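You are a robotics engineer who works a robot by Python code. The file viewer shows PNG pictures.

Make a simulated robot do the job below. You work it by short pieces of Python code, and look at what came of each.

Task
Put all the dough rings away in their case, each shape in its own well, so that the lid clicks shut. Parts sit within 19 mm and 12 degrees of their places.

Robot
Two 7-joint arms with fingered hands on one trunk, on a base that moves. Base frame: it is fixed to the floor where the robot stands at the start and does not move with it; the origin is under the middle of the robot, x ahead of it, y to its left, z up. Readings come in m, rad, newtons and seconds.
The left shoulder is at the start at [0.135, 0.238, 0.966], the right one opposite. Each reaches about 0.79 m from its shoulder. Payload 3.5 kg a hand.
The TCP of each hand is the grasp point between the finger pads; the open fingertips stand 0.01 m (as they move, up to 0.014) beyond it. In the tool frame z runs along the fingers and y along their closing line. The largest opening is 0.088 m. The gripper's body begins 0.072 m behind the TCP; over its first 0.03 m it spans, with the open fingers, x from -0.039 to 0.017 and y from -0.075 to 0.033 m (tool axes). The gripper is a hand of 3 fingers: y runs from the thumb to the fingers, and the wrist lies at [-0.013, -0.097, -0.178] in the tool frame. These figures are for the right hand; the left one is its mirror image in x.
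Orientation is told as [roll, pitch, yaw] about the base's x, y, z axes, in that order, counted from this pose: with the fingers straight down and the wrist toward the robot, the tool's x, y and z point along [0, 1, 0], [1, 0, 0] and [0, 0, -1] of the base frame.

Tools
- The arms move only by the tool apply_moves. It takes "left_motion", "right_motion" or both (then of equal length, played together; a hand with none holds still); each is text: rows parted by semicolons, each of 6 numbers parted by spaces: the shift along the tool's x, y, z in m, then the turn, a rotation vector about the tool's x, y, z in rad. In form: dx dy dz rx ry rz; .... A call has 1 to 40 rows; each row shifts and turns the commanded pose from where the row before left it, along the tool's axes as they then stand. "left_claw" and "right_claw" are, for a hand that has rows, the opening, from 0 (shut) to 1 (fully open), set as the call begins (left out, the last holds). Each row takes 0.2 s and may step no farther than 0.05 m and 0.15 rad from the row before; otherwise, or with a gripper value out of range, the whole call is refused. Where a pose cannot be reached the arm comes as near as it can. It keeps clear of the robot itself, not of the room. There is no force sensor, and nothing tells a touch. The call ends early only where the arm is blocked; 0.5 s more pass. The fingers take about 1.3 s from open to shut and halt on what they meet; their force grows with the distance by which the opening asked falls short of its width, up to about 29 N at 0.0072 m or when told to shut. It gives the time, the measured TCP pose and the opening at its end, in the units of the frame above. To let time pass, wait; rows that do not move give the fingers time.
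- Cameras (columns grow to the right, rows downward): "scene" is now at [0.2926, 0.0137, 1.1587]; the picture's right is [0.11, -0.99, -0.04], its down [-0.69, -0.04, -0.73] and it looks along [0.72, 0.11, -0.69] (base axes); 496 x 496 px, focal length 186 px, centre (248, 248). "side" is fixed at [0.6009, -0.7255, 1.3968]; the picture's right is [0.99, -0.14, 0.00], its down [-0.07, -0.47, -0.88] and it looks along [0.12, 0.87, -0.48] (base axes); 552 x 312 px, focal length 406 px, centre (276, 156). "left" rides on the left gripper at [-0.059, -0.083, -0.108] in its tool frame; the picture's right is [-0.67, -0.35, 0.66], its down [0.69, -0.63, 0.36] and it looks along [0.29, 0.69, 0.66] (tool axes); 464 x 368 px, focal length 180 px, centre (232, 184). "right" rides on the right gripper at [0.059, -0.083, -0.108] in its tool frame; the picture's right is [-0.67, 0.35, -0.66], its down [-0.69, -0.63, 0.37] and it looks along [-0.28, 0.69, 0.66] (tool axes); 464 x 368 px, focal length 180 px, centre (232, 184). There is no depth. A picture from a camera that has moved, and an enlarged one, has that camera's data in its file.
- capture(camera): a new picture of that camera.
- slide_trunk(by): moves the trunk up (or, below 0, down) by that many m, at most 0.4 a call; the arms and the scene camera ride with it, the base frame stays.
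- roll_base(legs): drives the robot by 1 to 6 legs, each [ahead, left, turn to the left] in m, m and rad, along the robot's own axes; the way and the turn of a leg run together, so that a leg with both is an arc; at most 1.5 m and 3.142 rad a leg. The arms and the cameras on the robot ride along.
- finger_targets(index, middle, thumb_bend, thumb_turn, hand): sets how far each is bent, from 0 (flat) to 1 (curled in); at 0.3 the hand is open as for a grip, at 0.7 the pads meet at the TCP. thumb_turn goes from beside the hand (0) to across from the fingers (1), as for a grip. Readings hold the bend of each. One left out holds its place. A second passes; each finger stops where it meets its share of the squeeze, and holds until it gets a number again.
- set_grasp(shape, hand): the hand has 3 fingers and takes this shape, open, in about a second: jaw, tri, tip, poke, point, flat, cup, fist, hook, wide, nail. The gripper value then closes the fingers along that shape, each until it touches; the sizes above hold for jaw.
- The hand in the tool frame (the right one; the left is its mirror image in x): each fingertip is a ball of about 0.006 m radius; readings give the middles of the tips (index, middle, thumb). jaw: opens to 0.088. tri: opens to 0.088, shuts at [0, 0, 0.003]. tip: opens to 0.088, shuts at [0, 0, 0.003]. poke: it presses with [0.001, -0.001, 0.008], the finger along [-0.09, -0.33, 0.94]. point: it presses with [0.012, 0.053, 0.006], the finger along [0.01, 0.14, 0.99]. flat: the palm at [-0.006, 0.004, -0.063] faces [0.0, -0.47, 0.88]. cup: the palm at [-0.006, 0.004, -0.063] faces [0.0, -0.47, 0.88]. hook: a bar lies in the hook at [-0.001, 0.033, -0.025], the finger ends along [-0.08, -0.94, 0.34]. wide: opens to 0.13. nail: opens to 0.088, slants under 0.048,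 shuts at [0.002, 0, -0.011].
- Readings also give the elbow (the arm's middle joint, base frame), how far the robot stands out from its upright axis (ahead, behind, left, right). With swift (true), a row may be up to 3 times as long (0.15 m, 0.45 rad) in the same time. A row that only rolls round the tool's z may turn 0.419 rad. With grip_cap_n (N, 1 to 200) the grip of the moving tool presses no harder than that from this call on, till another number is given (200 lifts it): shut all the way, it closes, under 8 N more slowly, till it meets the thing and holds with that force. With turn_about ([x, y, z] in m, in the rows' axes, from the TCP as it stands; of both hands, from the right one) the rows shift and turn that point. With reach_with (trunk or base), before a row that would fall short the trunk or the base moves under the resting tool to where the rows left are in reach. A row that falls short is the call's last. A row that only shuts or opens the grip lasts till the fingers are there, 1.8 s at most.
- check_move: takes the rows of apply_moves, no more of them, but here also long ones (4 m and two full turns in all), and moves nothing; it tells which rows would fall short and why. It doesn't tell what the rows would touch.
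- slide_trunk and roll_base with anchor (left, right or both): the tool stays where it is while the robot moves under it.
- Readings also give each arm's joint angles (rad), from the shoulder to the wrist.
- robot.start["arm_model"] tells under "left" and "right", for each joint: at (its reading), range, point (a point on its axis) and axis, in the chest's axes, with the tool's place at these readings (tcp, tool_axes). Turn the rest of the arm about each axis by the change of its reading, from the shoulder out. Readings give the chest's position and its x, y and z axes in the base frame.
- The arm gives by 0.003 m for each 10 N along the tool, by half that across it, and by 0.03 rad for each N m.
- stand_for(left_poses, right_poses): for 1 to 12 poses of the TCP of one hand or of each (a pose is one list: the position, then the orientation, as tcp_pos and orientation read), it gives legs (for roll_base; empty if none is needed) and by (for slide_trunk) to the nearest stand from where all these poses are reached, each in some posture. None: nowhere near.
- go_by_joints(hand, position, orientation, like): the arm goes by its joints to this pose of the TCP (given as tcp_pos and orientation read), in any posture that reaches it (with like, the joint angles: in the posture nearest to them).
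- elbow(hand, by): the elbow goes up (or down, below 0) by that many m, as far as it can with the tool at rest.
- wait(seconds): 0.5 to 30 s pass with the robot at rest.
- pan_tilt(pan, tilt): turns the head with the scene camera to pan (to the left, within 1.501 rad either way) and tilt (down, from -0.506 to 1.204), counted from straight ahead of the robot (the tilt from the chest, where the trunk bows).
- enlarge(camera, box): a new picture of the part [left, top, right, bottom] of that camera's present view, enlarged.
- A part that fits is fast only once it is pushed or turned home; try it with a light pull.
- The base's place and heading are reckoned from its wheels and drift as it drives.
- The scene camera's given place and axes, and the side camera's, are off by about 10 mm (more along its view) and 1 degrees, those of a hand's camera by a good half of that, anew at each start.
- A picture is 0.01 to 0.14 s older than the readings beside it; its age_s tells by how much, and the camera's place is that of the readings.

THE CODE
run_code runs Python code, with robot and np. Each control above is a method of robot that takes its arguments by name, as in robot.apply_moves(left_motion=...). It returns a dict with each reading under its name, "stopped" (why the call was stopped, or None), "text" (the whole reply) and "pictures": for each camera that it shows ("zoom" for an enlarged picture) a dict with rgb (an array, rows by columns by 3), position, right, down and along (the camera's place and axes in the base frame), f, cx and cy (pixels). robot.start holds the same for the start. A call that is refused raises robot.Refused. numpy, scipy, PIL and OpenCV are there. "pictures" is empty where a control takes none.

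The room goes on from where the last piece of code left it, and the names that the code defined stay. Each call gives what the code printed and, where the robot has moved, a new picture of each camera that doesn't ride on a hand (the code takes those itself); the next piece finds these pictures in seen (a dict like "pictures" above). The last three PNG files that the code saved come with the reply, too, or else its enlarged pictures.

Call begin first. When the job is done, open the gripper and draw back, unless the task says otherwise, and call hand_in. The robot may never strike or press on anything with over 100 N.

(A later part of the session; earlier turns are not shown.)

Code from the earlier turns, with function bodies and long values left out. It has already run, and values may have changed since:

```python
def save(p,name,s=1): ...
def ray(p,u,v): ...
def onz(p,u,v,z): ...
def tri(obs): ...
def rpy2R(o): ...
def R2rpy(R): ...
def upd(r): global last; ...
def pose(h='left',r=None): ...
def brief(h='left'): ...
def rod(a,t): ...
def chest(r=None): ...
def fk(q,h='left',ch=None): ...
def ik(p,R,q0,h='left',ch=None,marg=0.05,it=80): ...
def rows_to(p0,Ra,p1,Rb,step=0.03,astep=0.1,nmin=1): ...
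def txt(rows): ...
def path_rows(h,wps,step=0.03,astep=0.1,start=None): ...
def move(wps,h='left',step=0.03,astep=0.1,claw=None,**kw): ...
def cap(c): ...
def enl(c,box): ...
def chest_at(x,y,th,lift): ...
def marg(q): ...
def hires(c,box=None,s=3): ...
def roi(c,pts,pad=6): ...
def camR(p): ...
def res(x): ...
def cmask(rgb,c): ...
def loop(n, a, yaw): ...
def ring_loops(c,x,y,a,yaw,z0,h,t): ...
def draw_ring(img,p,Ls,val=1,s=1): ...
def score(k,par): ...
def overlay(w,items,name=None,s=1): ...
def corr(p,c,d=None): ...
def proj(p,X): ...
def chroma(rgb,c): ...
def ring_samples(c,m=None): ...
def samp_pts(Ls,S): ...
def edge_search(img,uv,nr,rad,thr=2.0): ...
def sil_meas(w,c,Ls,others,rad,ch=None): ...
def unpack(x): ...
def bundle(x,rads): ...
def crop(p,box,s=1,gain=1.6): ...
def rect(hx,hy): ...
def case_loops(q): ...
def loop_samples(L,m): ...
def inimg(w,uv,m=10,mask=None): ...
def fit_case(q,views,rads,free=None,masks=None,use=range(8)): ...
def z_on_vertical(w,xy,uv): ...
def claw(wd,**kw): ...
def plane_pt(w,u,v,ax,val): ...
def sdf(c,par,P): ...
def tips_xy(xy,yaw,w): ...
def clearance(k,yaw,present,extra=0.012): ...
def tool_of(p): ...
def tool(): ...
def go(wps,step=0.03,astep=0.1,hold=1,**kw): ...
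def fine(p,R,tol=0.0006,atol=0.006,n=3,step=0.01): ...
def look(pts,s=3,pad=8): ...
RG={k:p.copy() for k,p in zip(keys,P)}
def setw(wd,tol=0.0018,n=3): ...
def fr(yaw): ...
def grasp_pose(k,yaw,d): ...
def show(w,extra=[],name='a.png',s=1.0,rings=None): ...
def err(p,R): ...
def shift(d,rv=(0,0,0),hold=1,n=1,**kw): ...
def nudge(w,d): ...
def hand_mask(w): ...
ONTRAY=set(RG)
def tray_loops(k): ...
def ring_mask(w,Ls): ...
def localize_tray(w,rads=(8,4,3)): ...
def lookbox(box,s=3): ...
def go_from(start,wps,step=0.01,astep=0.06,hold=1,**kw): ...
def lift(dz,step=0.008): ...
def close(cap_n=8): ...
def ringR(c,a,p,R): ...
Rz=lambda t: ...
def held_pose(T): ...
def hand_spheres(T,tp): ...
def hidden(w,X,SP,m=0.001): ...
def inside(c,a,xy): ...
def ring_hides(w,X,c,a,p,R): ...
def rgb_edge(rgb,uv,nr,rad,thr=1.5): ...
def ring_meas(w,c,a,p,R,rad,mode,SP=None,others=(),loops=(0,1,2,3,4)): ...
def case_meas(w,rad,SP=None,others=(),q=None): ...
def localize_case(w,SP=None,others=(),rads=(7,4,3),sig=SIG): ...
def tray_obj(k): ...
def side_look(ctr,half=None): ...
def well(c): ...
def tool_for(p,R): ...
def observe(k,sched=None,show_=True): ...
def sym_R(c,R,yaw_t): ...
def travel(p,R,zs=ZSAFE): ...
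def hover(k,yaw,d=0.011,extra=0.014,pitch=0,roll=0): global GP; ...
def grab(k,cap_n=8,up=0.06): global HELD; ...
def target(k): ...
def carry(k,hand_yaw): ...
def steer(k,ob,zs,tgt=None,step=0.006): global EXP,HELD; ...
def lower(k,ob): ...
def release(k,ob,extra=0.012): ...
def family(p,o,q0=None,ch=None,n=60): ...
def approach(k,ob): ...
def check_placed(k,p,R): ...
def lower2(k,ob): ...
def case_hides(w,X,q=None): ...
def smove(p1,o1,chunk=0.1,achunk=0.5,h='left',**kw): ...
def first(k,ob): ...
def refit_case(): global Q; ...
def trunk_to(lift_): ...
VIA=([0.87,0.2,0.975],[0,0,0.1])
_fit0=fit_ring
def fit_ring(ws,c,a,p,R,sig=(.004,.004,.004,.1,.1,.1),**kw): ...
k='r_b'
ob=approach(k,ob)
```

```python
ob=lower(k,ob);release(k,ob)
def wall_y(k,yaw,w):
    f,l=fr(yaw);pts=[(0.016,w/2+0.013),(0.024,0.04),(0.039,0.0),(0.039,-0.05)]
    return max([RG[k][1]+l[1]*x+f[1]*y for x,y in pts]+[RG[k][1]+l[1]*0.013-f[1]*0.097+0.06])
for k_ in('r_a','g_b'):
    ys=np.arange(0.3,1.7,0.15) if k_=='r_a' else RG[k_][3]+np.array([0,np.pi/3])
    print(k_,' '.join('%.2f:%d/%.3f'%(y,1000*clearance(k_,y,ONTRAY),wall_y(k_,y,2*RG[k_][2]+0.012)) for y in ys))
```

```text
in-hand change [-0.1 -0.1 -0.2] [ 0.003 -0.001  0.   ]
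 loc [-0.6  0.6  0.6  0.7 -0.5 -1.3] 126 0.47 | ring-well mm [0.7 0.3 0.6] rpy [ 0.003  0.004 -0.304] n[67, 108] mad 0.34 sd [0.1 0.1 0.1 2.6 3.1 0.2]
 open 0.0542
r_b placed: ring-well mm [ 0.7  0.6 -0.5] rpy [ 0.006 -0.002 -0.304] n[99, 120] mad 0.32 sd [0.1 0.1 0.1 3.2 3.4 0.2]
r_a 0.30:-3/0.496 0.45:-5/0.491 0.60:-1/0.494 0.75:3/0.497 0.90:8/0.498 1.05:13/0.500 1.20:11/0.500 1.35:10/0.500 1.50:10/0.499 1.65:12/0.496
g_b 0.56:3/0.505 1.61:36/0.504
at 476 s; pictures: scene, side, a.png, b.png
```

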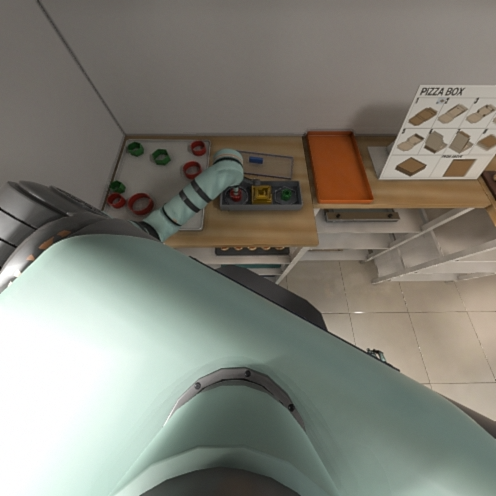

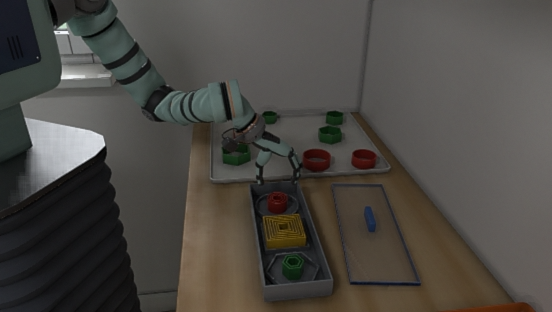

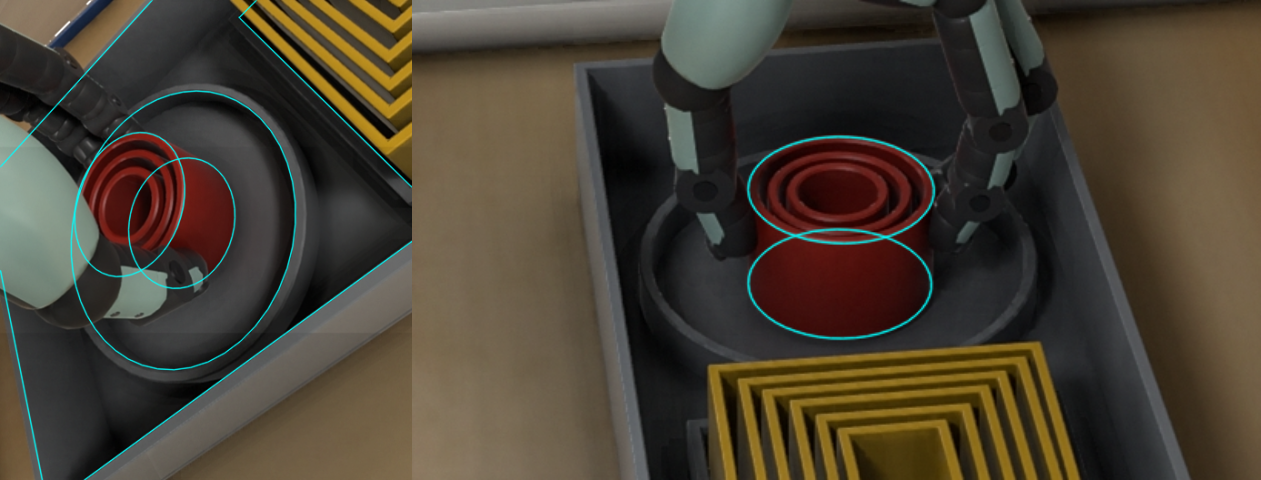

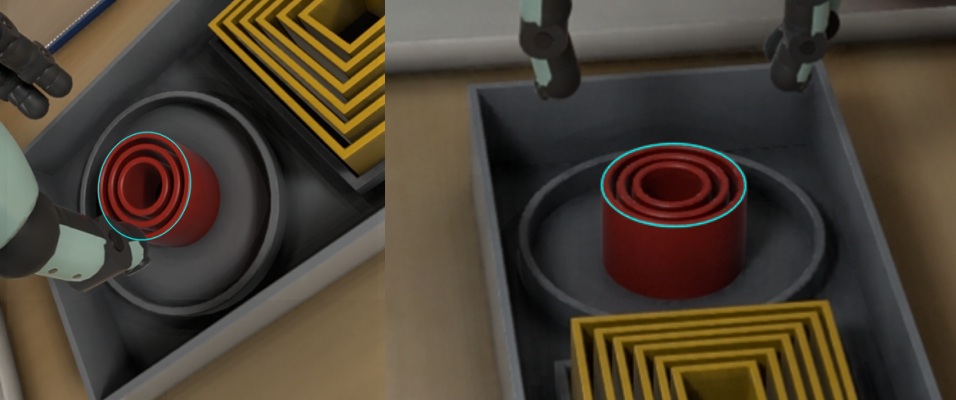

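```python
k='r_a';travel([0.72,0.15,0.965],[0,0,0.3]);travel([0.69,0.36,0.965],[0,0,1.05]);setw(0.066)
hover(k,1.05,d=0.009,extra=0.012);grab(k,6);travel([0.70,0.34,0.965],[0,0,0.8]);travel([0.72,0.15,0.965],[0,0,0.2]);ob=carry(k,0);ob=approach(k,ob)
```

```text
elbow lowered [0.3469, 0.3728, 1.0831] [0.3579, 0.3288, 1.0488]
r_a seen offset mm [-0.4  1.1  0.9] dyaw 0.000 n[105] mad 0.26 sd [0.  0.1 0.2 0.8 0.7 0.2] open 0.0657 elbow [0.3428, 0.3267, 1.044]
 gripped 0.0484 of 0.0536 after lift 0.0483 [[-0.0048, 0.03, 0.0041], [0.0091, 0.0298, 0.0028], [0.0003, -0.0308, 0.0025]]
 elbow [0.4182, 0.1937, 1.0131] q [0.143, 0.258, -0.152, 1.943, 0.447, -1.857, 1.302]
 loc [-0.6 -0.1  0.7 -0.3  0.6 -0.2] 139 0.31 | ring-well mm [ 1.1  1.7 43.1] rpy [ 0.     0.025 -1.05 ] n[80, 116] mad 0.38 sd [0.1 0.1 0.1 1.8 2.  0.2]
   in-hand change [ 0.3  0.7 -0.6] [ 0.008  0.021 -0.   ]
 loc [-0.9 -0.1  0.4  0.1  0.3 -0.2] 122 0.23 | ring-well mm [ 0.6  0.2 29.9] rpy [ 0.004 -0.006 -1.049] n[81, 118] mad 0.40 sd [0.1 0.1 0.1 2.1 2.1 0.2]
at 504 s; pictures: scene, side, a.png
```

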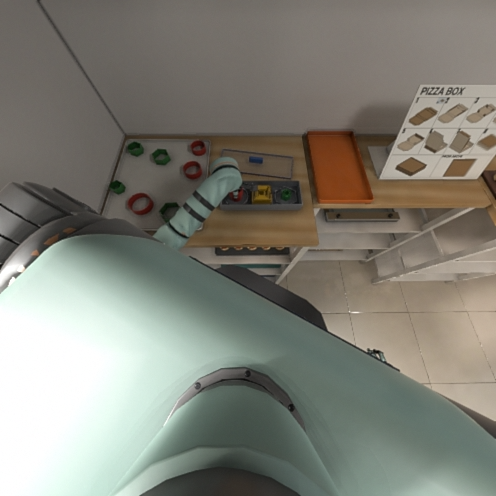

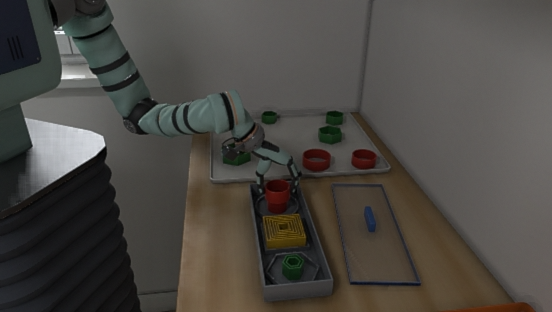

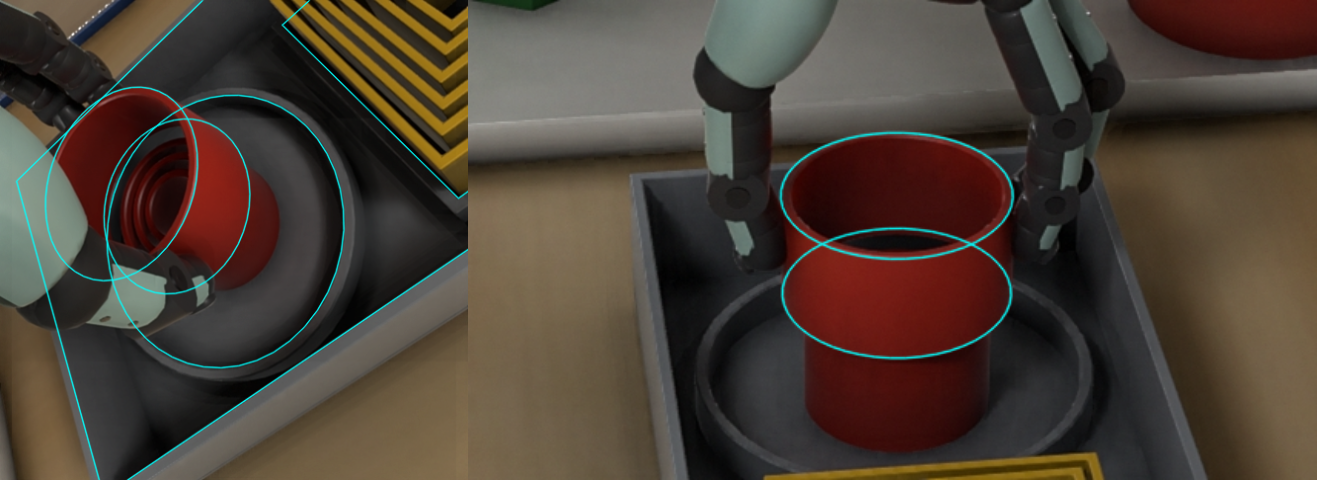

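```python
ob=lower(k,ob);release(k,ob)
k='g_b';travel([0.74,0.2,0.965],[0,0,0.3]);travel([0.75,0.38,0.965],[0,0,0.56]);setw(0.055)
hover(k,RG[k][3],d=0.009,extra=0.012);grab(k,6);travel([0.75,0.3,0.965],[0,0,0.5]);travel([0.73,0.1,0.965],[0,0,0.2]);ob=carry(k,-0.524);ob=approach(k,ob)
```

```text
in-hand change [-0.1  0.1  0.1] [ 0.001 -0.001 -0.   ]
 loc [ 0.4  0.   0.2 -0.2 -0.3 -0.5] 111 0.35 | ring-well mm [ 0.2 -0.9  1.1] rpy [-0.021 -0.042 -1.048] n[69, 109] mad 0.42 sd [0.1 0.1 0.1 2.2 2.6 0.2]
 open 0.0651
r_a placed: ring-well mm [ 0.1 -0.9 -0.2] rpy [ 0.005  0.006 -1.048] n[94, 116] mad 0.28 sd [0.1 0.1 0.1 2.3 2.8 0.2]
  elbow lowered [0.3825, 0.3721, 1.0911] [0.4064, 0.3179, 1.0534]
g_b seen offset mm [0.7 0.5 0.5] dyaw 0.002 n[94] mad 0.21 sd [0.1 0.1 0.2 2.9 0.7 4.4] open 0.0543 elbow [0.3957, 0.3135, 1.0483]
 gripped 0.0391 of 0.0436 after lift 0.0388 [[-0.0053, 0.0241, 0.0035], [0.0089, 0.0253, 0.0032], [0.0019, -0.0272, 0.0034]]
 elbow [0.5017, 0.1107, 1.0585] q [0.548, 0.232, -0.499, 1.513, 0.541, -1.552, 1.093]
 loc [-0.1  0.3  0.1 -0.   0.5 -0.1] 189 0.3 | ring-well mm [ 0.7  1.7 40.4] rpy [-0.002  0.011 -0.534] n[72, 100] mad 0.43 sd [0.1 0.1 0.1 1.9 2.4 4.3]
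   in-hand change [ 1.3 -0.5  0.9] [ 0.016 -0.003  0.011]
 loc [ 0.6 -0.3 -0.3 -0.8  0.6 -1.4] 173 0.31 | ring-well mm [-0.8 -0.2 31.4] rpy [ 0.003  0.009 -0.507] n[72, 97] mad 0.54 sd [0.1 0.1 0.1 3.  2.3 4.4]
at 540 s; pictures: scene, side, b.png, a.png
```

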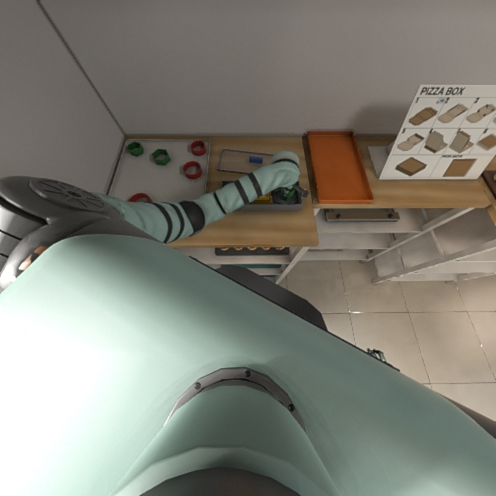

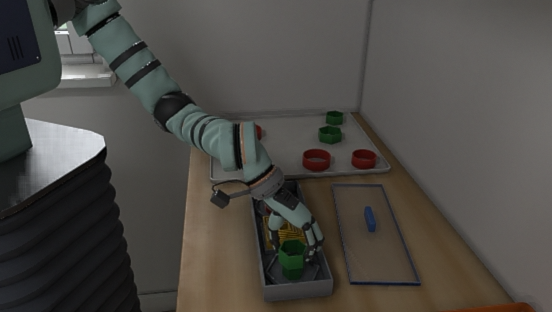

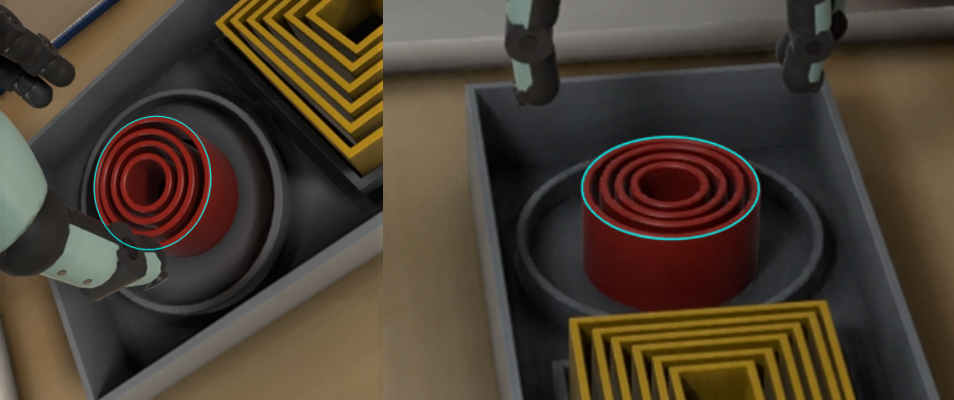

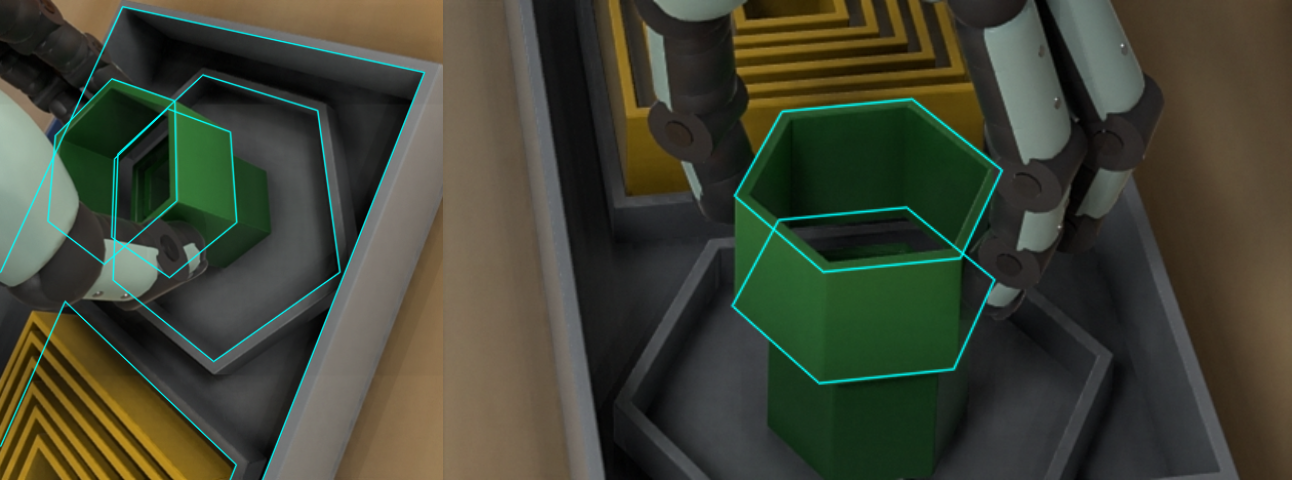

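```python
ob=lower(k,ob);release(k,ob)
travel(*VIA);trunk_to(0.165)
if last['left_elbow'][2]<1.01: upd(robot.elbow(hand='left',by=1.025-last['left_elbow'][2]));print(last['left_elbow'])
k='g_c';setw(0.066);travel([0.92,0.35,0.965],[0,0,0.6]);hover(k,RG[k][3],d=0.009,extra=0.013);grab(k,6);travel(*VIA);trunk_to(0.3);ob=carry(k,-0.524);ob=approach(k,ob)
```

```text
in-hand change [-0.6 -0.2 -0.1] [ 0.004  0.001 -0.017]
 loc [ 2.1  0.5  1.2 -0.1  3.7  0.3] 143 0.31 | ring-well mm [-0.2  0.6  0.7] rpy [ 0.004  0.01  -0.538] n[62, 87] mad 0.36 sd [0.1 0.1 0.1 2.9 3.1 3.8]
 open 0.0562
g_b placed: ring-well mm [-0.1  0.5  0.1] rpy [ 0.005  0.013 -0.541] n[92, 113] mad 0.35 sd [0.1 0.1 0.1 3.2 3.3 4.3]
 trunk [-0.24, 0.214] [0.1983, -0.0429, 1.1651] elbow [0.5529, 0.3122, 1.0094] right [0.1026, -0.4473, 0.6279]
[0.5512, 0.3239, 1.0142]
g_c seen offset mm [ 1.4 -0.5 -0.4] dyaw 0.001 n[92] mad 0.20 sd [0.1 0.1 0.2 0.8 0.8 3.6] open 0.0667 elbow [0.5921, 0.3148, 1.0694]
 gripped 0.0509 of 0.0536 after lift 0.0509 [[-0.0053, 0.0307, 0.0027], [0.0088, 0.0307, 0.0025], [0.0006, -0.0318, 0.0026]]
 trunk [-0.375, 0.079] [0.1707, -0.0275, 1.3011] elbow [0.5104, 0.3069, 1.1078] right [0.1021, -0.4468, 0.7621]
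 elbow [0.5091, 0.1117, 1.0616] q [0.564, 0.253, -0.525, 1.506, 0.572, -1.541, 1.1]
 loc [ 0.2 -0.9  0.7 -0.8  0.3  0. ] 188 0.34 | ring-well mm [ 0.6  0.3 39. ] rpy [-0.009 -0.    -0.52 ] n[75, 96] mad 0.55 sd [0.1 0.  0.1 2.2 2.5 4.3]
   in-hand change [ 0.8 -0.1  1.1] [ 0.003 -0.012 -0.017]
 loc [ 0.9  0.2 -0.4  0.   0.5 -0.5] 177 0.32 | ring-well mm [-0.2  1.1 32. ] rpy [ 0.006  0.01  -0.537] n[75, 97] mad 0.44 sd [0.1 0.  0.1 2.3 2.  3.2]
at 582 s; pictures: scene, side, b.png, a.png
```

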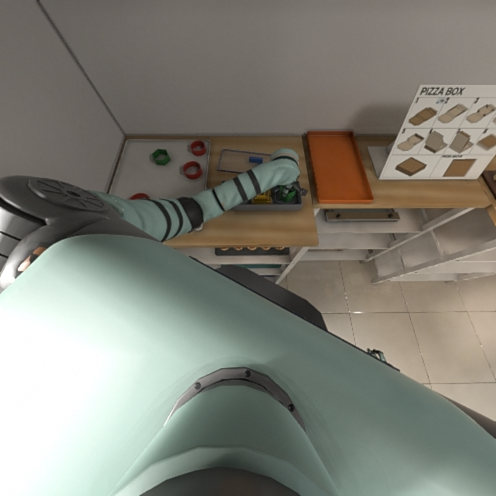

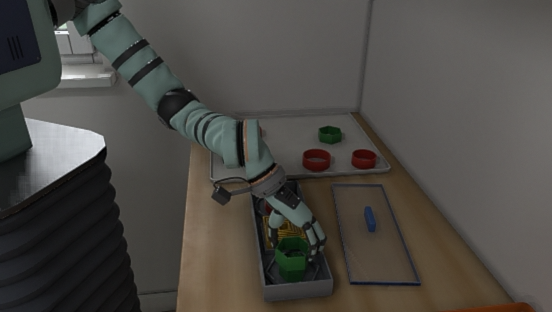

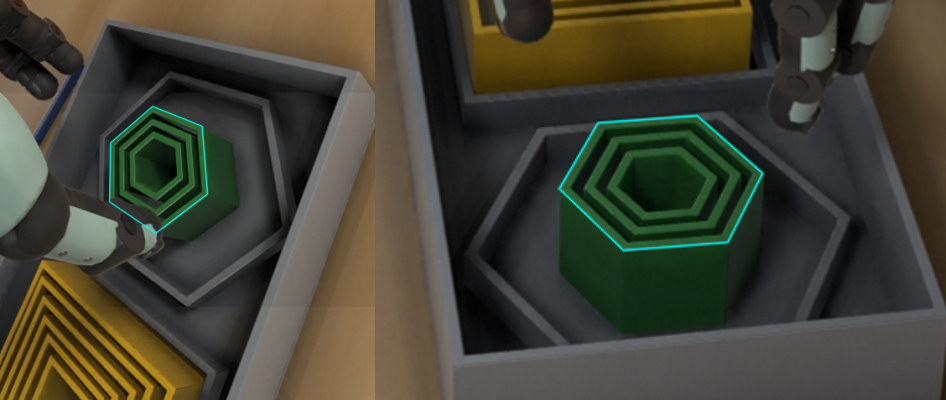

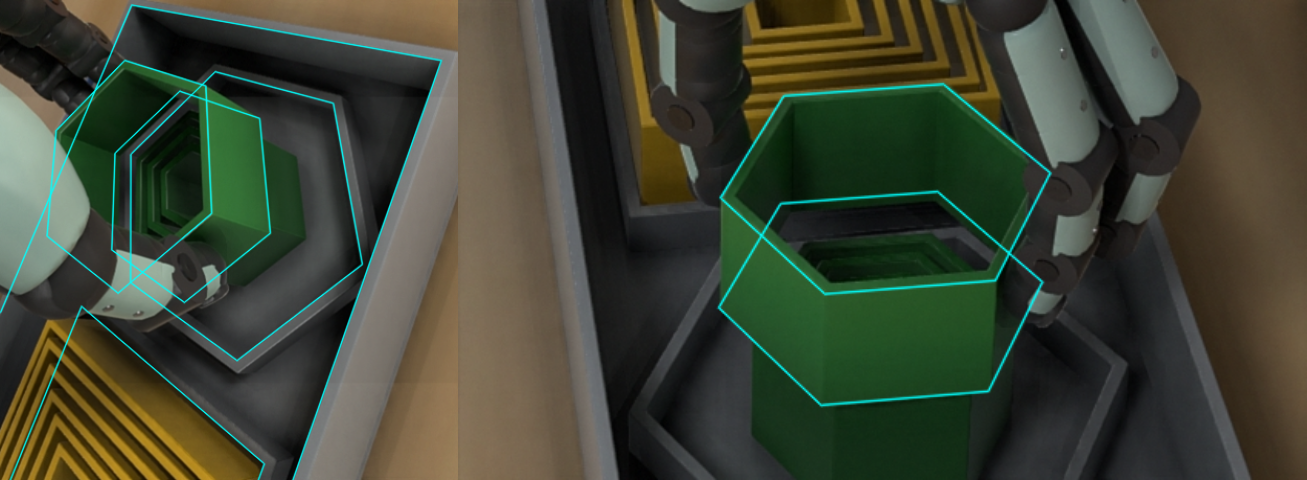

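```python
ob=lower(k,ob);release(k,ob)
travel(*VIA);trunk_to(0.22)
k='g_d';setw(0.077);hover(k,RG[k][3]-np.pi/3,d=0.008,extra=0.013);grab(k,6);travel(*VIA);trunk_to(0.3);ob=carry(k,-0.524);ob=approach(k,ob)
```

```text
in-hand change [ 0.2 -0.1 -0.1] [0.005 0.007 0.008]
 loc [ 1.4 -0.1  0.1 -0.6  4.3 -0.3] 133 0.24 | ring-well mm [-0.9  0.1  0.2] rpy [-0.001  0.009 -0.522] n[63, 72] mad 0.39 sd [0.1 0.1 0.1 2.3 2.8 3.9]
 open 0.0652
g_c placed: ring-well mm [-0.7  0.2  0.1] rpy [ 0.005 -0.001 -0.533] n[87, 107] mad 0.47 sd [0.1 0.1 0.1 2.4 4.  3.7]
 trunk [-0.295, 0.159] [0.1848, -0.0343, 1.2202] elbow [0.5282, 0.3188, 1.0516] right [0.1026, -0.4464, 0.6826]
g_d seen offset mm [-0.5  0.8  0.2] dyaw 0.002 n[93] mad 0.25 sd [0.1 0.1 0.2 0.7 0.8 3. ] open 0.0771 elbow [0.525, 0.3317, 1.0627]
 gripped 0.059 of 0.0636 after lift 0.059 [[-0.0047, 0.0348, 0.0036], [0.0089, 0.0359, 0.0037], [-0.0005, -0.0383, 0.0018]]
 trunk [-0.375, 0.079] [0.1711, -0.0276, 1.2974] elbow [0.5052, 0.3118, 1.1092] right [0.1019, -0.4471, 0.7622]
 elbow [0.509, 0.1097, 1.0647] q [0.571, 0.267, -0.534, 1.517, 0.592, -1.564, 1.122]
 loc [ 0.7 -1.4 -0.2 -0.4  0.5 -0.8] 170 0.31 | ring-well mm [-1.1  1.  42.4] rpy [0.006 0.032 0.515] n[77, 100] mad 0.49 sd [0.1 0.  0.1 2.1 1.9 3.2]
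   in-hand change [-1.3 -1.1  0. ] [ 0.017 -0.033  0.002]
 loc [ 0.6 -0.6  0.1 -0.5  2.9  0. ] 153 0.26 | ring-well mm [-0.6 -0.2 30.3] rpy [-0.017 -0.001  0.523] n[75, 97] mad 0.47 sd [0.1 0.  0.1 2.1 2.  3.2]
at 619 s; pictures: scene, side, b.png, a.png
```

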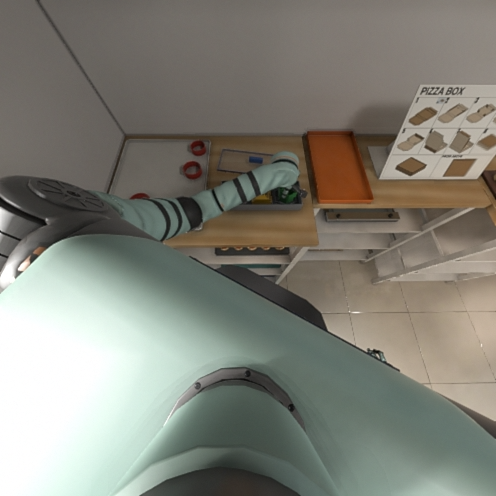

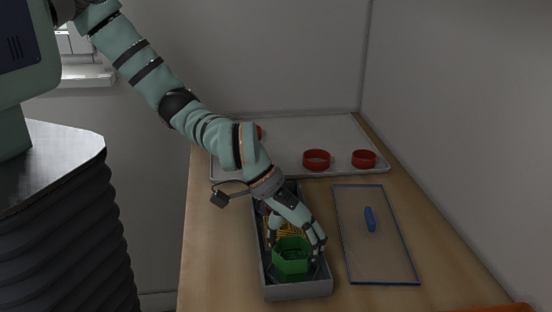

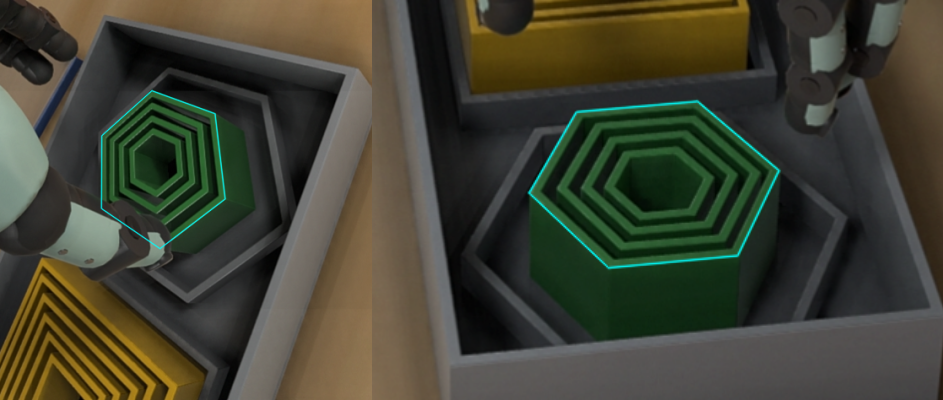

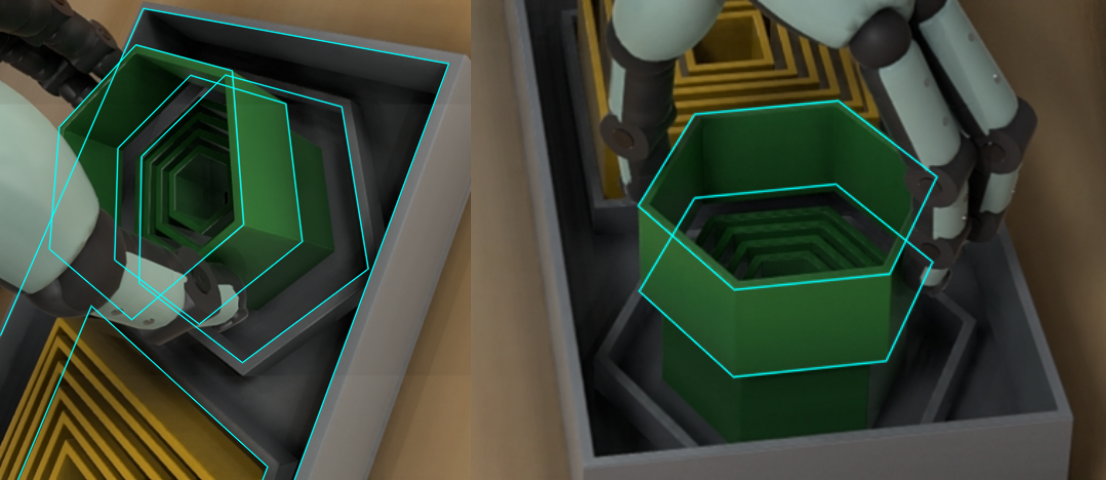

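```python
ob=lower(k,ob);release(k,ob,0.011)
k='g_f';travel([0.68,0.1,0.965],[0,0,0.06]);hover(k,RG[k][3],d=0.007,extra=0.0144);grab(k,6);travel([0.70,0.05,0.965],[0,0,0]);ob=carry(k,-0.524);ob=approach(k,ob)
```

```text
in-hand change [-0.3  0.   0.4] [-0.011  0.    -0.009]
 loc [ 1.4 -0.1  0.3  0.2  7.  -0.3] 114 0.21 | ring-well mm [0.2 0.6 0.4] rpy [0.016 0.002 0.554] n[62, 61] mad 0.32 sd [0.1 0.  0.1 2.2 2.6 2.6]
 open 0.0728
g_d placed: ring-well mm [0.7 0.4 0.1] rpy [ 0.003 -0.002  0.558] n[88, 104] mad 0.42 sd [0.1 0.1 0.1 2.1 3.  3.2]
  elbow lowered [0.2907, 0.3889, 1.0943] [0.2752, 0.3352, 1.0536]
g_f seen offset mm [-0.6 -1.  -0.8] dyaw -0.003 n[90] mad 0.17 sd [0.1 0.1 0.2 0.8 1.  2.2] open 0.0821 elbow [0.2646, 0.3231, 1.052]
 gripped 0.0721 of 0.07360000000000001 after lift 0.0721 [[-0.0055, 0.0426, 0.0044], [0.01, 0.0411, 0.0024], [0.0004, -0.0417, 0.0026]]
 elbow [0.5004, 0.1003, 1.0595] q [0.553, 0.211, -0.473, 1.511, 0.543, -1.587, 1.107]
 loc [ 0.9 -0.1  0.5  0.3  0.8  0.1] 156 0.31 | ring-well mm [ 2.9 -0.8 42.6] rpy [ 0.001  0.008 -0.483] n[74, 100] mad 0.58 sd [0.1 0.  0.1 2.1 2.3 3.2]
   in-hand change [-0.1  1.2  0.4] [ 0.008  0.001 -0.014]
 loc [ 0.2 -0.4 -0.1 -0.3  3.8 -1.4] 139 0.24 | ring-well mm [ 0.2  0.3 30.4] rpy [-0.001 -0.002 -0.502] n[74, 99] mad 0.43 sd [0.1 0.  0.1 1.9 1.8 2.6]
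at 655 s; pictures: scene, side, b.png, a.png
```

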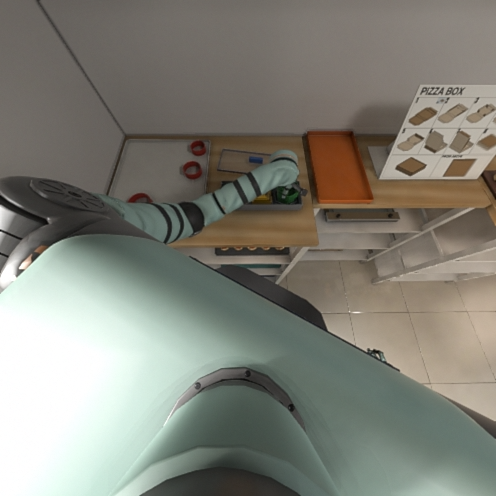

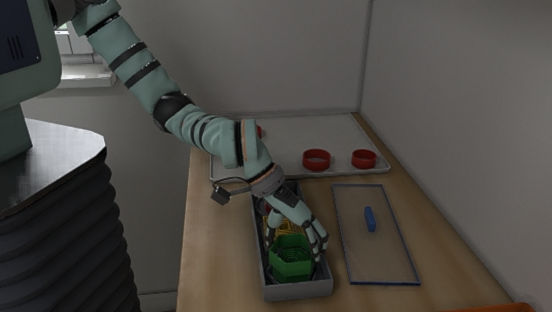

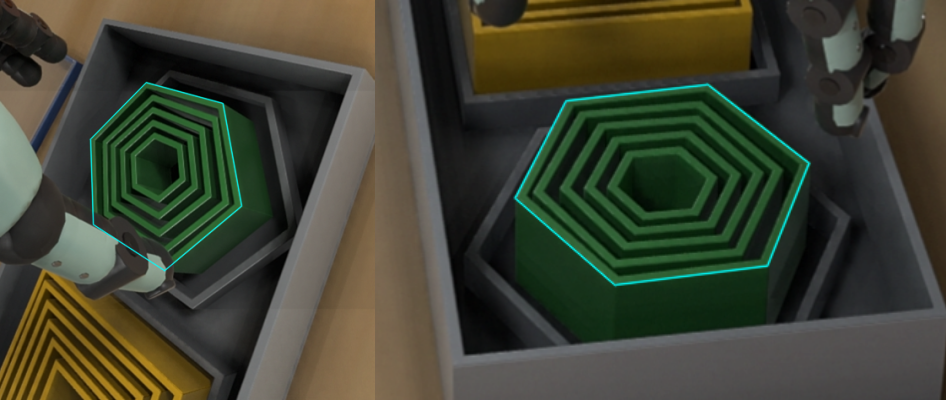

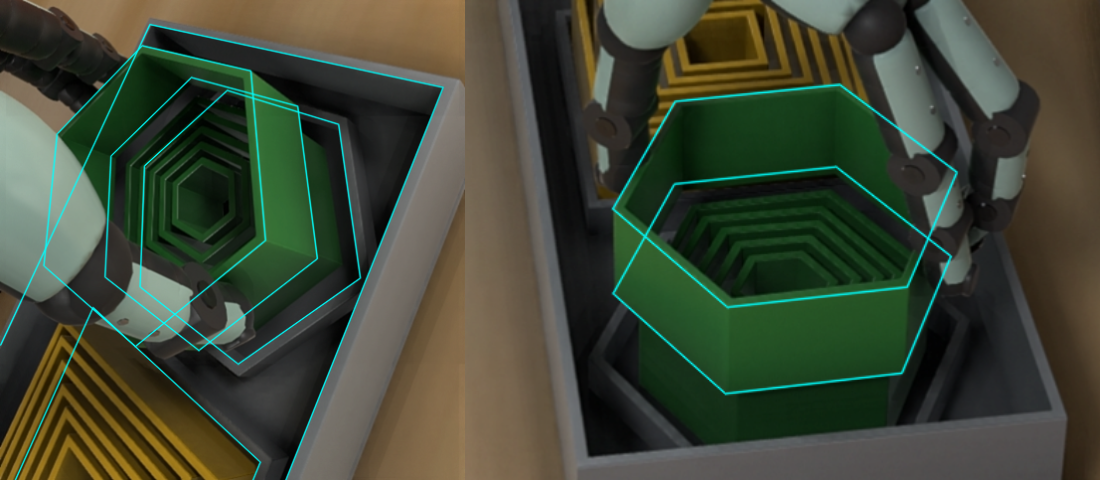

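```python
TIGHT=((1.2,'sil'),(0.8,'sil'),(0.6,'all'),(0.5,'all'))
def lower2(k,ob):
    t1,t2=target(k);t2=(0.5*(t2[0]+well(k[0])[0]),well(k[0])[1])
    steer(k,ob,[0.029,0.02,0.012],[t1,t2,t2],step=0.005);ob=observe(k,TIGHT)
    steer(k,ob,[0.011,0.0003],[t2,t2],step=0.004);return observe(k,TIGHT)
ob=lower2(k,ob);release(k,ob,0.012)
```

```text
in-hand change [-0.1 -0.   0.1] [-0.002  0.001  0.003]
 loc [ 0.7 -0.5  0.4 -0.   0.7 -0.1] 119 0.26 | ring-well mm [-0.6  0.5 12.1] rpy [-0.01   0.007 -0.528] n[59, 75] mad 0.40 sd [0.1 0.  0.1 2.  2.8 2.5]
   in-hand change [-0.4 -0.7  0.3] [ 0.003 -0.008  0.005]
 loc [ 1.3 -0.6  0.8  0.1  3.6 -0.7] 115 0.22 | ring-well mm [ 0.1 -0.7  0.2] rpy [ 0.003  0.005 -0.522] n[49, 60] mad 0.37 sd [0.1 0.1 0.1 1.9 3.3 3. ]
 open 0.0822
g_f placed: ring-well mm [ 0.  -0.5  0.2] rpy [ 0.005  0.004 -0.536] n[74, 92] mad 0.31 sd [0.1 0.1 0.1 1.8 2.3 3. ]
at 660 s; pictures: scene, side, a.png, b.png
```

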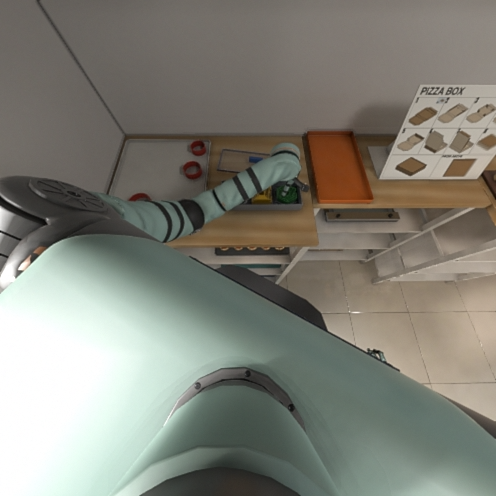

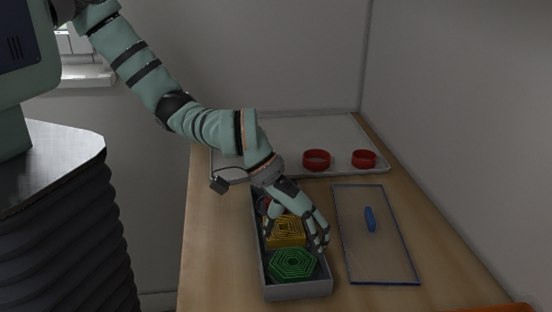

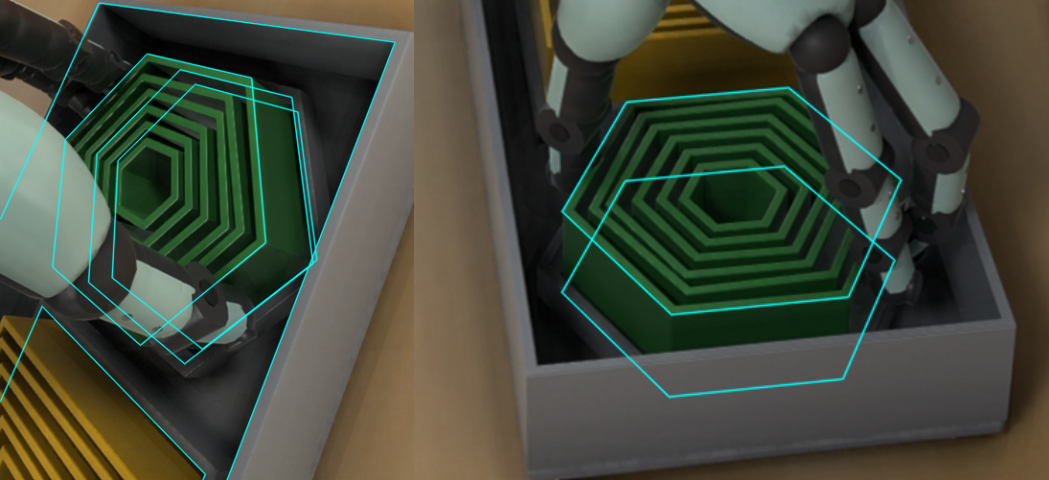

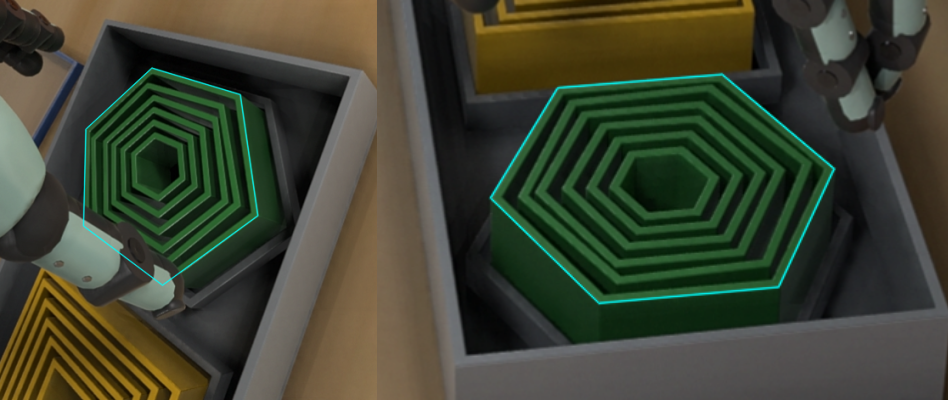

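```python
travel(*VIA);trunk_to(0.22)
k='r_f';setw(0.077);hover(k,0.0,d=0.008,extra=0.013);grab(k,6);travel(*VIA);trunk_to(0.3);ob=carry(k,-0.3);ob=approach(k,ob)
```

```text
trunk [-0.295, 0.159] [0.1835, -0.0344, 1.2206] elbow [0.5306, 0.3075, 1.0432] right [0.1027, -0.4473, 0.6831]
r_f seen offset mm [ 0.5 -0.5 -0.2] dyaw 0.000 n[99] mad 0.24 sd [0.1 0.1 0.2 0.7 0.7 0.2] open 0.0782 elbow [0.5811, 0.2438, 1.0615]
 gripped 0.0574 of 0.0636 after lift 0.0596 [[-0.0058, 0.0332, 0.0033], [0.0089, 0.0338, 0.0031], [-0.0004, -0.0386, 0.0034]]
 trunk [-0.375, 0.079] [0.1697, -0.0271, 1.3003] elbow [0.5038, 0.2981, 1.0998] right [0.1015, -0.4461, 0.7619]
 elbow [0.4448, 0.251, 1.0392] q [0.14, 0.496, -0.246, 1.972, 0.656, -1.663, 1.129]
 loc [ 1.5  1.2 -0.  -0.1  0.6 -3.1] 130 0.25 | ring-well mm [-1.2  1.3 42.1] rpy [-0.001  0.009 -0.308] n[78, 105] mad 0.31 sd [0.1 0.1 0.1 1.7 1.7 0.2]
   in-hand change [ 1.1 -1.4  0.7] [ 0.014 -0.004  0.   ]
 loc [ 0.2 -0.8 -0.  -0.8 -0.2 -0.2] 131 0.24 | ring-well mm [-1.  -2.2 30.6] rpy [-0.003 -0.006 -0.307] n[79, 107] mad 0.31 sd [0.1 0.1 0.1 1.7 1.8 0.2]
   in-hand change [-0.7 -0.1  0.2] [-0.008 -0.006 -0.   ]
 loc [-0.7 -0.7  1.3 -0.7 -0.5 -1.2] 133 0.23 | ring-well mm [ 0.2 -0.3 30.6] rpy [-0.005  0.004 -0.307] n[78, 110] mad 0.30 sd [0.1 0.1 0.1 1.7 1.8 0.2]
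at 691 s; pictures: scene, side, a.png
```

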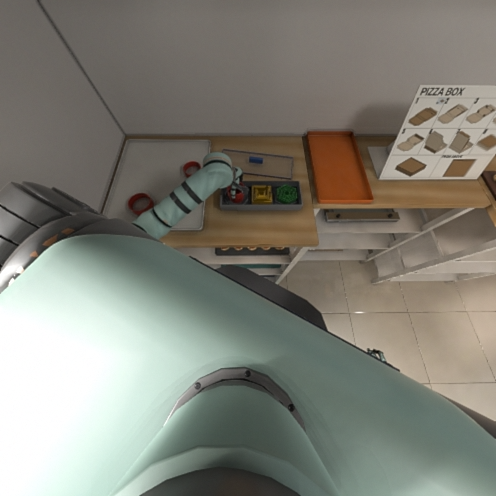

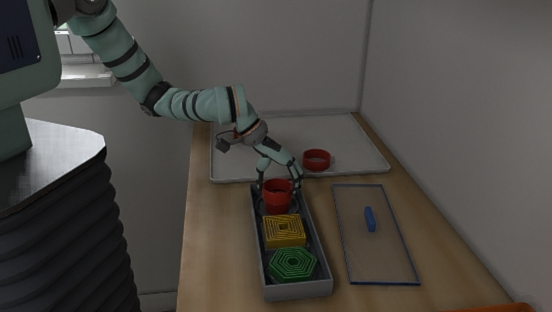

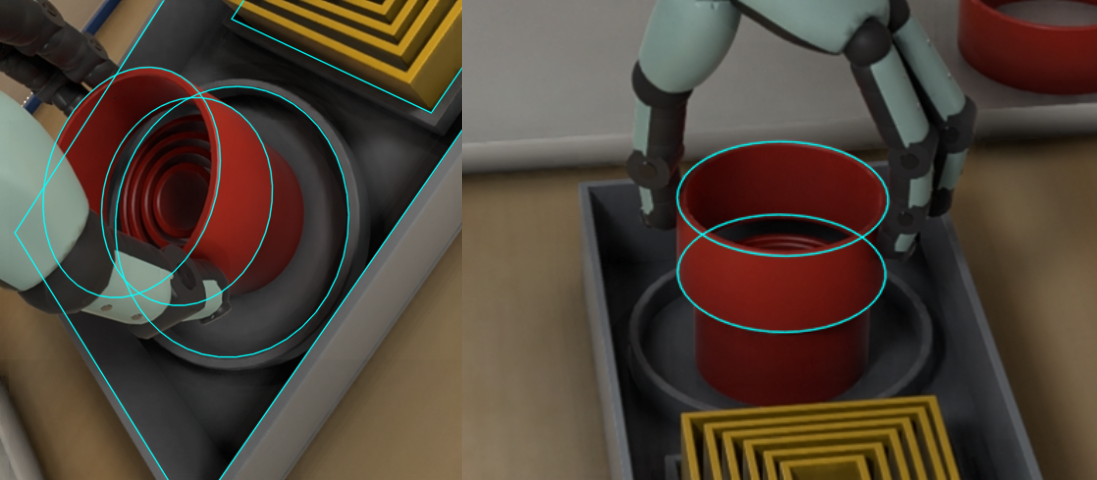

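```python
ob=lower2(k,ob);release(k,ob,0.011)
k='r_e';hover(k,0.0,d=0.007,extra=0.0144);grab(k,6);ob=carry(k,-0.7);ob=approach(k,ob)
```

```text
in-hand change [ 0.4  0.1 -0.1] [0.004 0.003 0.   ]
 loc [ 0.4  1.   0.3 -0.2 -0.7  0. ] 110 0.26 | ring-well mm [ 0.1  0.4 12.4] rpy [ 0.01  -0.001 -0.306] n[63, 101] mad 0.38 sd [0.1 0.1 0.1 2.2 2.5 0.2]
   in-hand change [0.1 0.  0. ] [-0.     0.001  0.   ]
 loc [-1.4  0.1  0.8 -0.7 -0.2  0.6] 116 0.24 | ring-well mm [ 0.3  0.2 -0.4] rpy [ 0.005  0.003 -0.307] n[64, 90] mad 0.32 sd [0.1 0.1 0.1 2.2 2.3 0.2]
 open 0.074
r_f placed: ring-well mm [ 0.3 -0.  -0.4] rpy [ 0.006  0.003 -0.307] n[86, 111] mad 0.52 sd [0.1 0.1 0.1 2.4 3.7 0.2]
r_e seen offset mm [-0.6 -0.5 -0.7] dyaw 0.000 n[102] mad 0.20 sd [0.1 0.  0.1 0.7 0.7 0.2] open 0.0826 elbow [0.4738, 0.2973, 1.0767]
 gripped 0.0678 of 0.07360000000000001 after lift 0.0677 [[-0.0052, 0.0423, 0.0026], [0.0103, 0.0425, 0.0032], [0.0003, -0.0381, 0.0039]]
 elbow [0.458, 0.2821, 1.06] q [0.134, 0.623, -0.222, 1.939, 0.922, -1.449, 0.667]
 loc [-0.1  0.1  0.  -0.6 -0.1  0. ] 146 0.28 | ring-well mm [ 1.1 -1.1 42.2] rpy [-0.006  0.009 -0.704] n[65, 93] mad 0.46 sd [0.1 0.1 0.1 1.8 1.8 0.2]
   in-hand change [-0.   3.2  0.5] [ 0.006 -0.008  0.   ]
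 loc [-0.3  0.   0.1 -3.8 -0.4 -0.5] 123 0.35 | ring-well mm [ 0.8  0.6 30.6] rpy [ 0.004 -0.007 -0.704] n[70, 97] mad 0.47 sd [0.1 0.1 0.1 1.7 1.9 0.2]
at 718 s; pictures: scene, side, b.png, a.png
```

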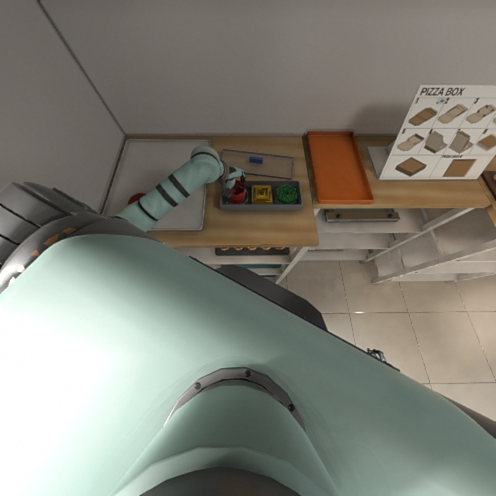

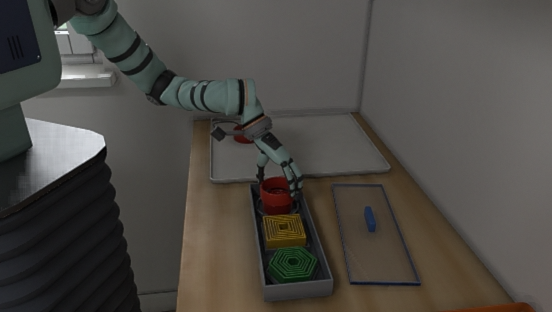

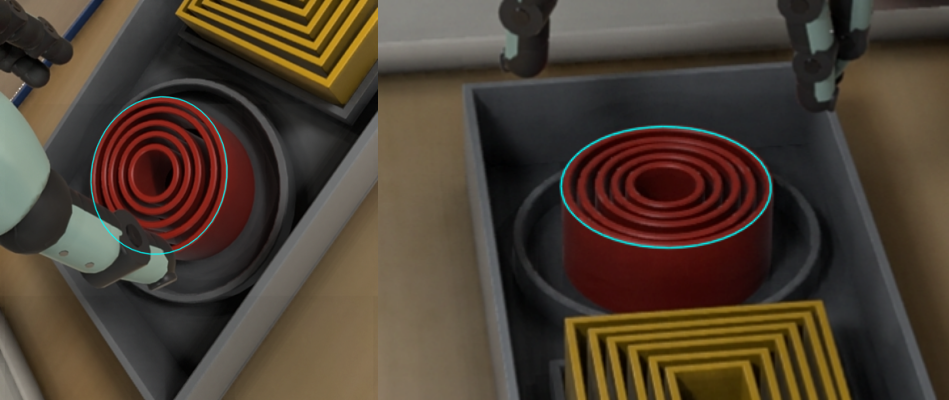

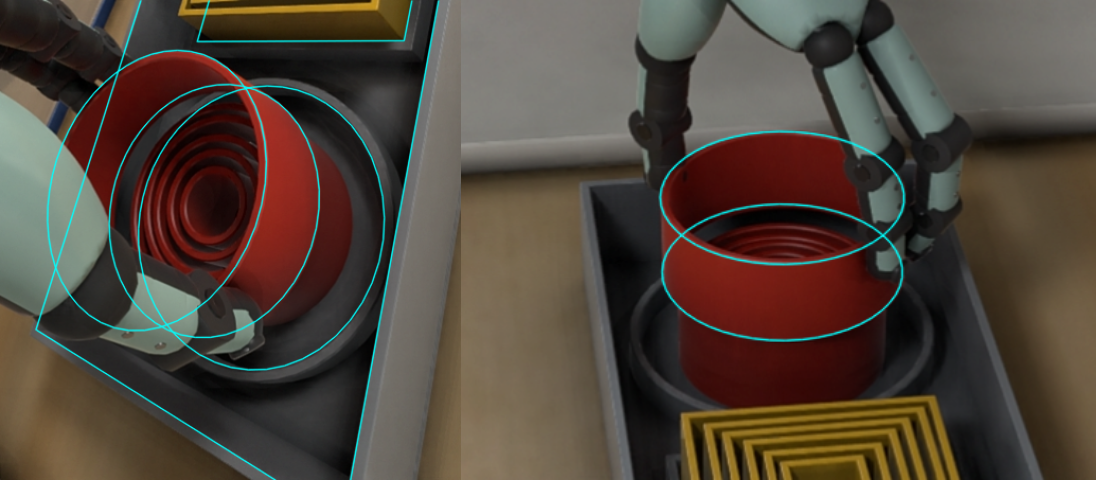

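```python
ob=lower2(k,ob);release(k,ob,0.012)
travel([0.72,0.15,0.98],[0,0,0.3])
upd(robot.set_grasp(shape='wide',hand='left'));print(last['left_width'],last['left_fingertips'],last['left_bend'])
for v in(0.8,0.75,0.7,0.62):
    upd(robot.apply_moves(left_motion='0 0 0 0 0 0',left_claw=v));print(v,last['left_width'],last['left_fingertips'],last['left_bend'])
```

```text
in-hand change [ 0.5 -0.1  0.2] [-0.007  0.006 -0.   ]
 loc [-0.6 -0.5  0.  -0.5 -1.9  2.4] 102 0.26 | ring-well mm [-0.6 -0.7 11.9] rpy [-0.003  0.002 -0.703] n[59, 86] mad 0.48 sd [0.1 0.1 0.1 2.3 2.6 0.2]
   in-hand change [-0.   0.   0.2] [ 0.003 -0.005  0.   ]
 loc [-0.9 -0.1 -0.1 -0.5 -1.   0.1] 99 0.22 | ring-well mm [-0.  -0.1  0.4] rpy [ 0.006 -0.013 -0.703] n[63, 67] mad 0.38 sd [0.1 0.1 0.1 2.1 2.3 0.2]
 open 0.0803
r_e placed: ring-well mm [ 0.1  0.1 -0.3] rpy [ 0.006 -0.005 -0.703] n[96, 103] mad 0.53 sd [0.1 0.1 0.1 2.3 2.4 0.2]
0.1293 [[-0.0049, 0.0701, -0.0123], [0.0089, 0.07, -0.0099], [-0.0002, -0.0701, -0.012]] [0.14, 0.16, 0.0, 1.0]
0.8 0.1048 [[-0.0049, 0.0566, -0.0031], [0.009, 0.0581, -0.0001], [-0.0002, -0.0576, -0.0032]] [0.26, 0.25, 0.03, 1.0]
0.75 0.0915 [[-0.0049, 0.0504, 0.002], [0.0088, 0.0543, 0.0003], [-0.0003, -0.0552, -0.0012]] [0.29, 0.27, 0.23, 0.97]
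0.7 0.091 [[-0.0051, 0.0488, 0.0028], [0.0095, 0.0526, 0.0023], [-0.0002, -0.0519, -0.0001]] [0.31, 0.29, 0.38, 0.97]
0.62 0.0804 [[-0.0046, 0.0428, 0.0041], [0.0093, 0.0469, 0.0029], [-0.0012, -0.0483, 0.002]] [0.34, 0.33, 0.34, 0.97]
at 737 s; pictures: scene, side, a.png, b.png
```

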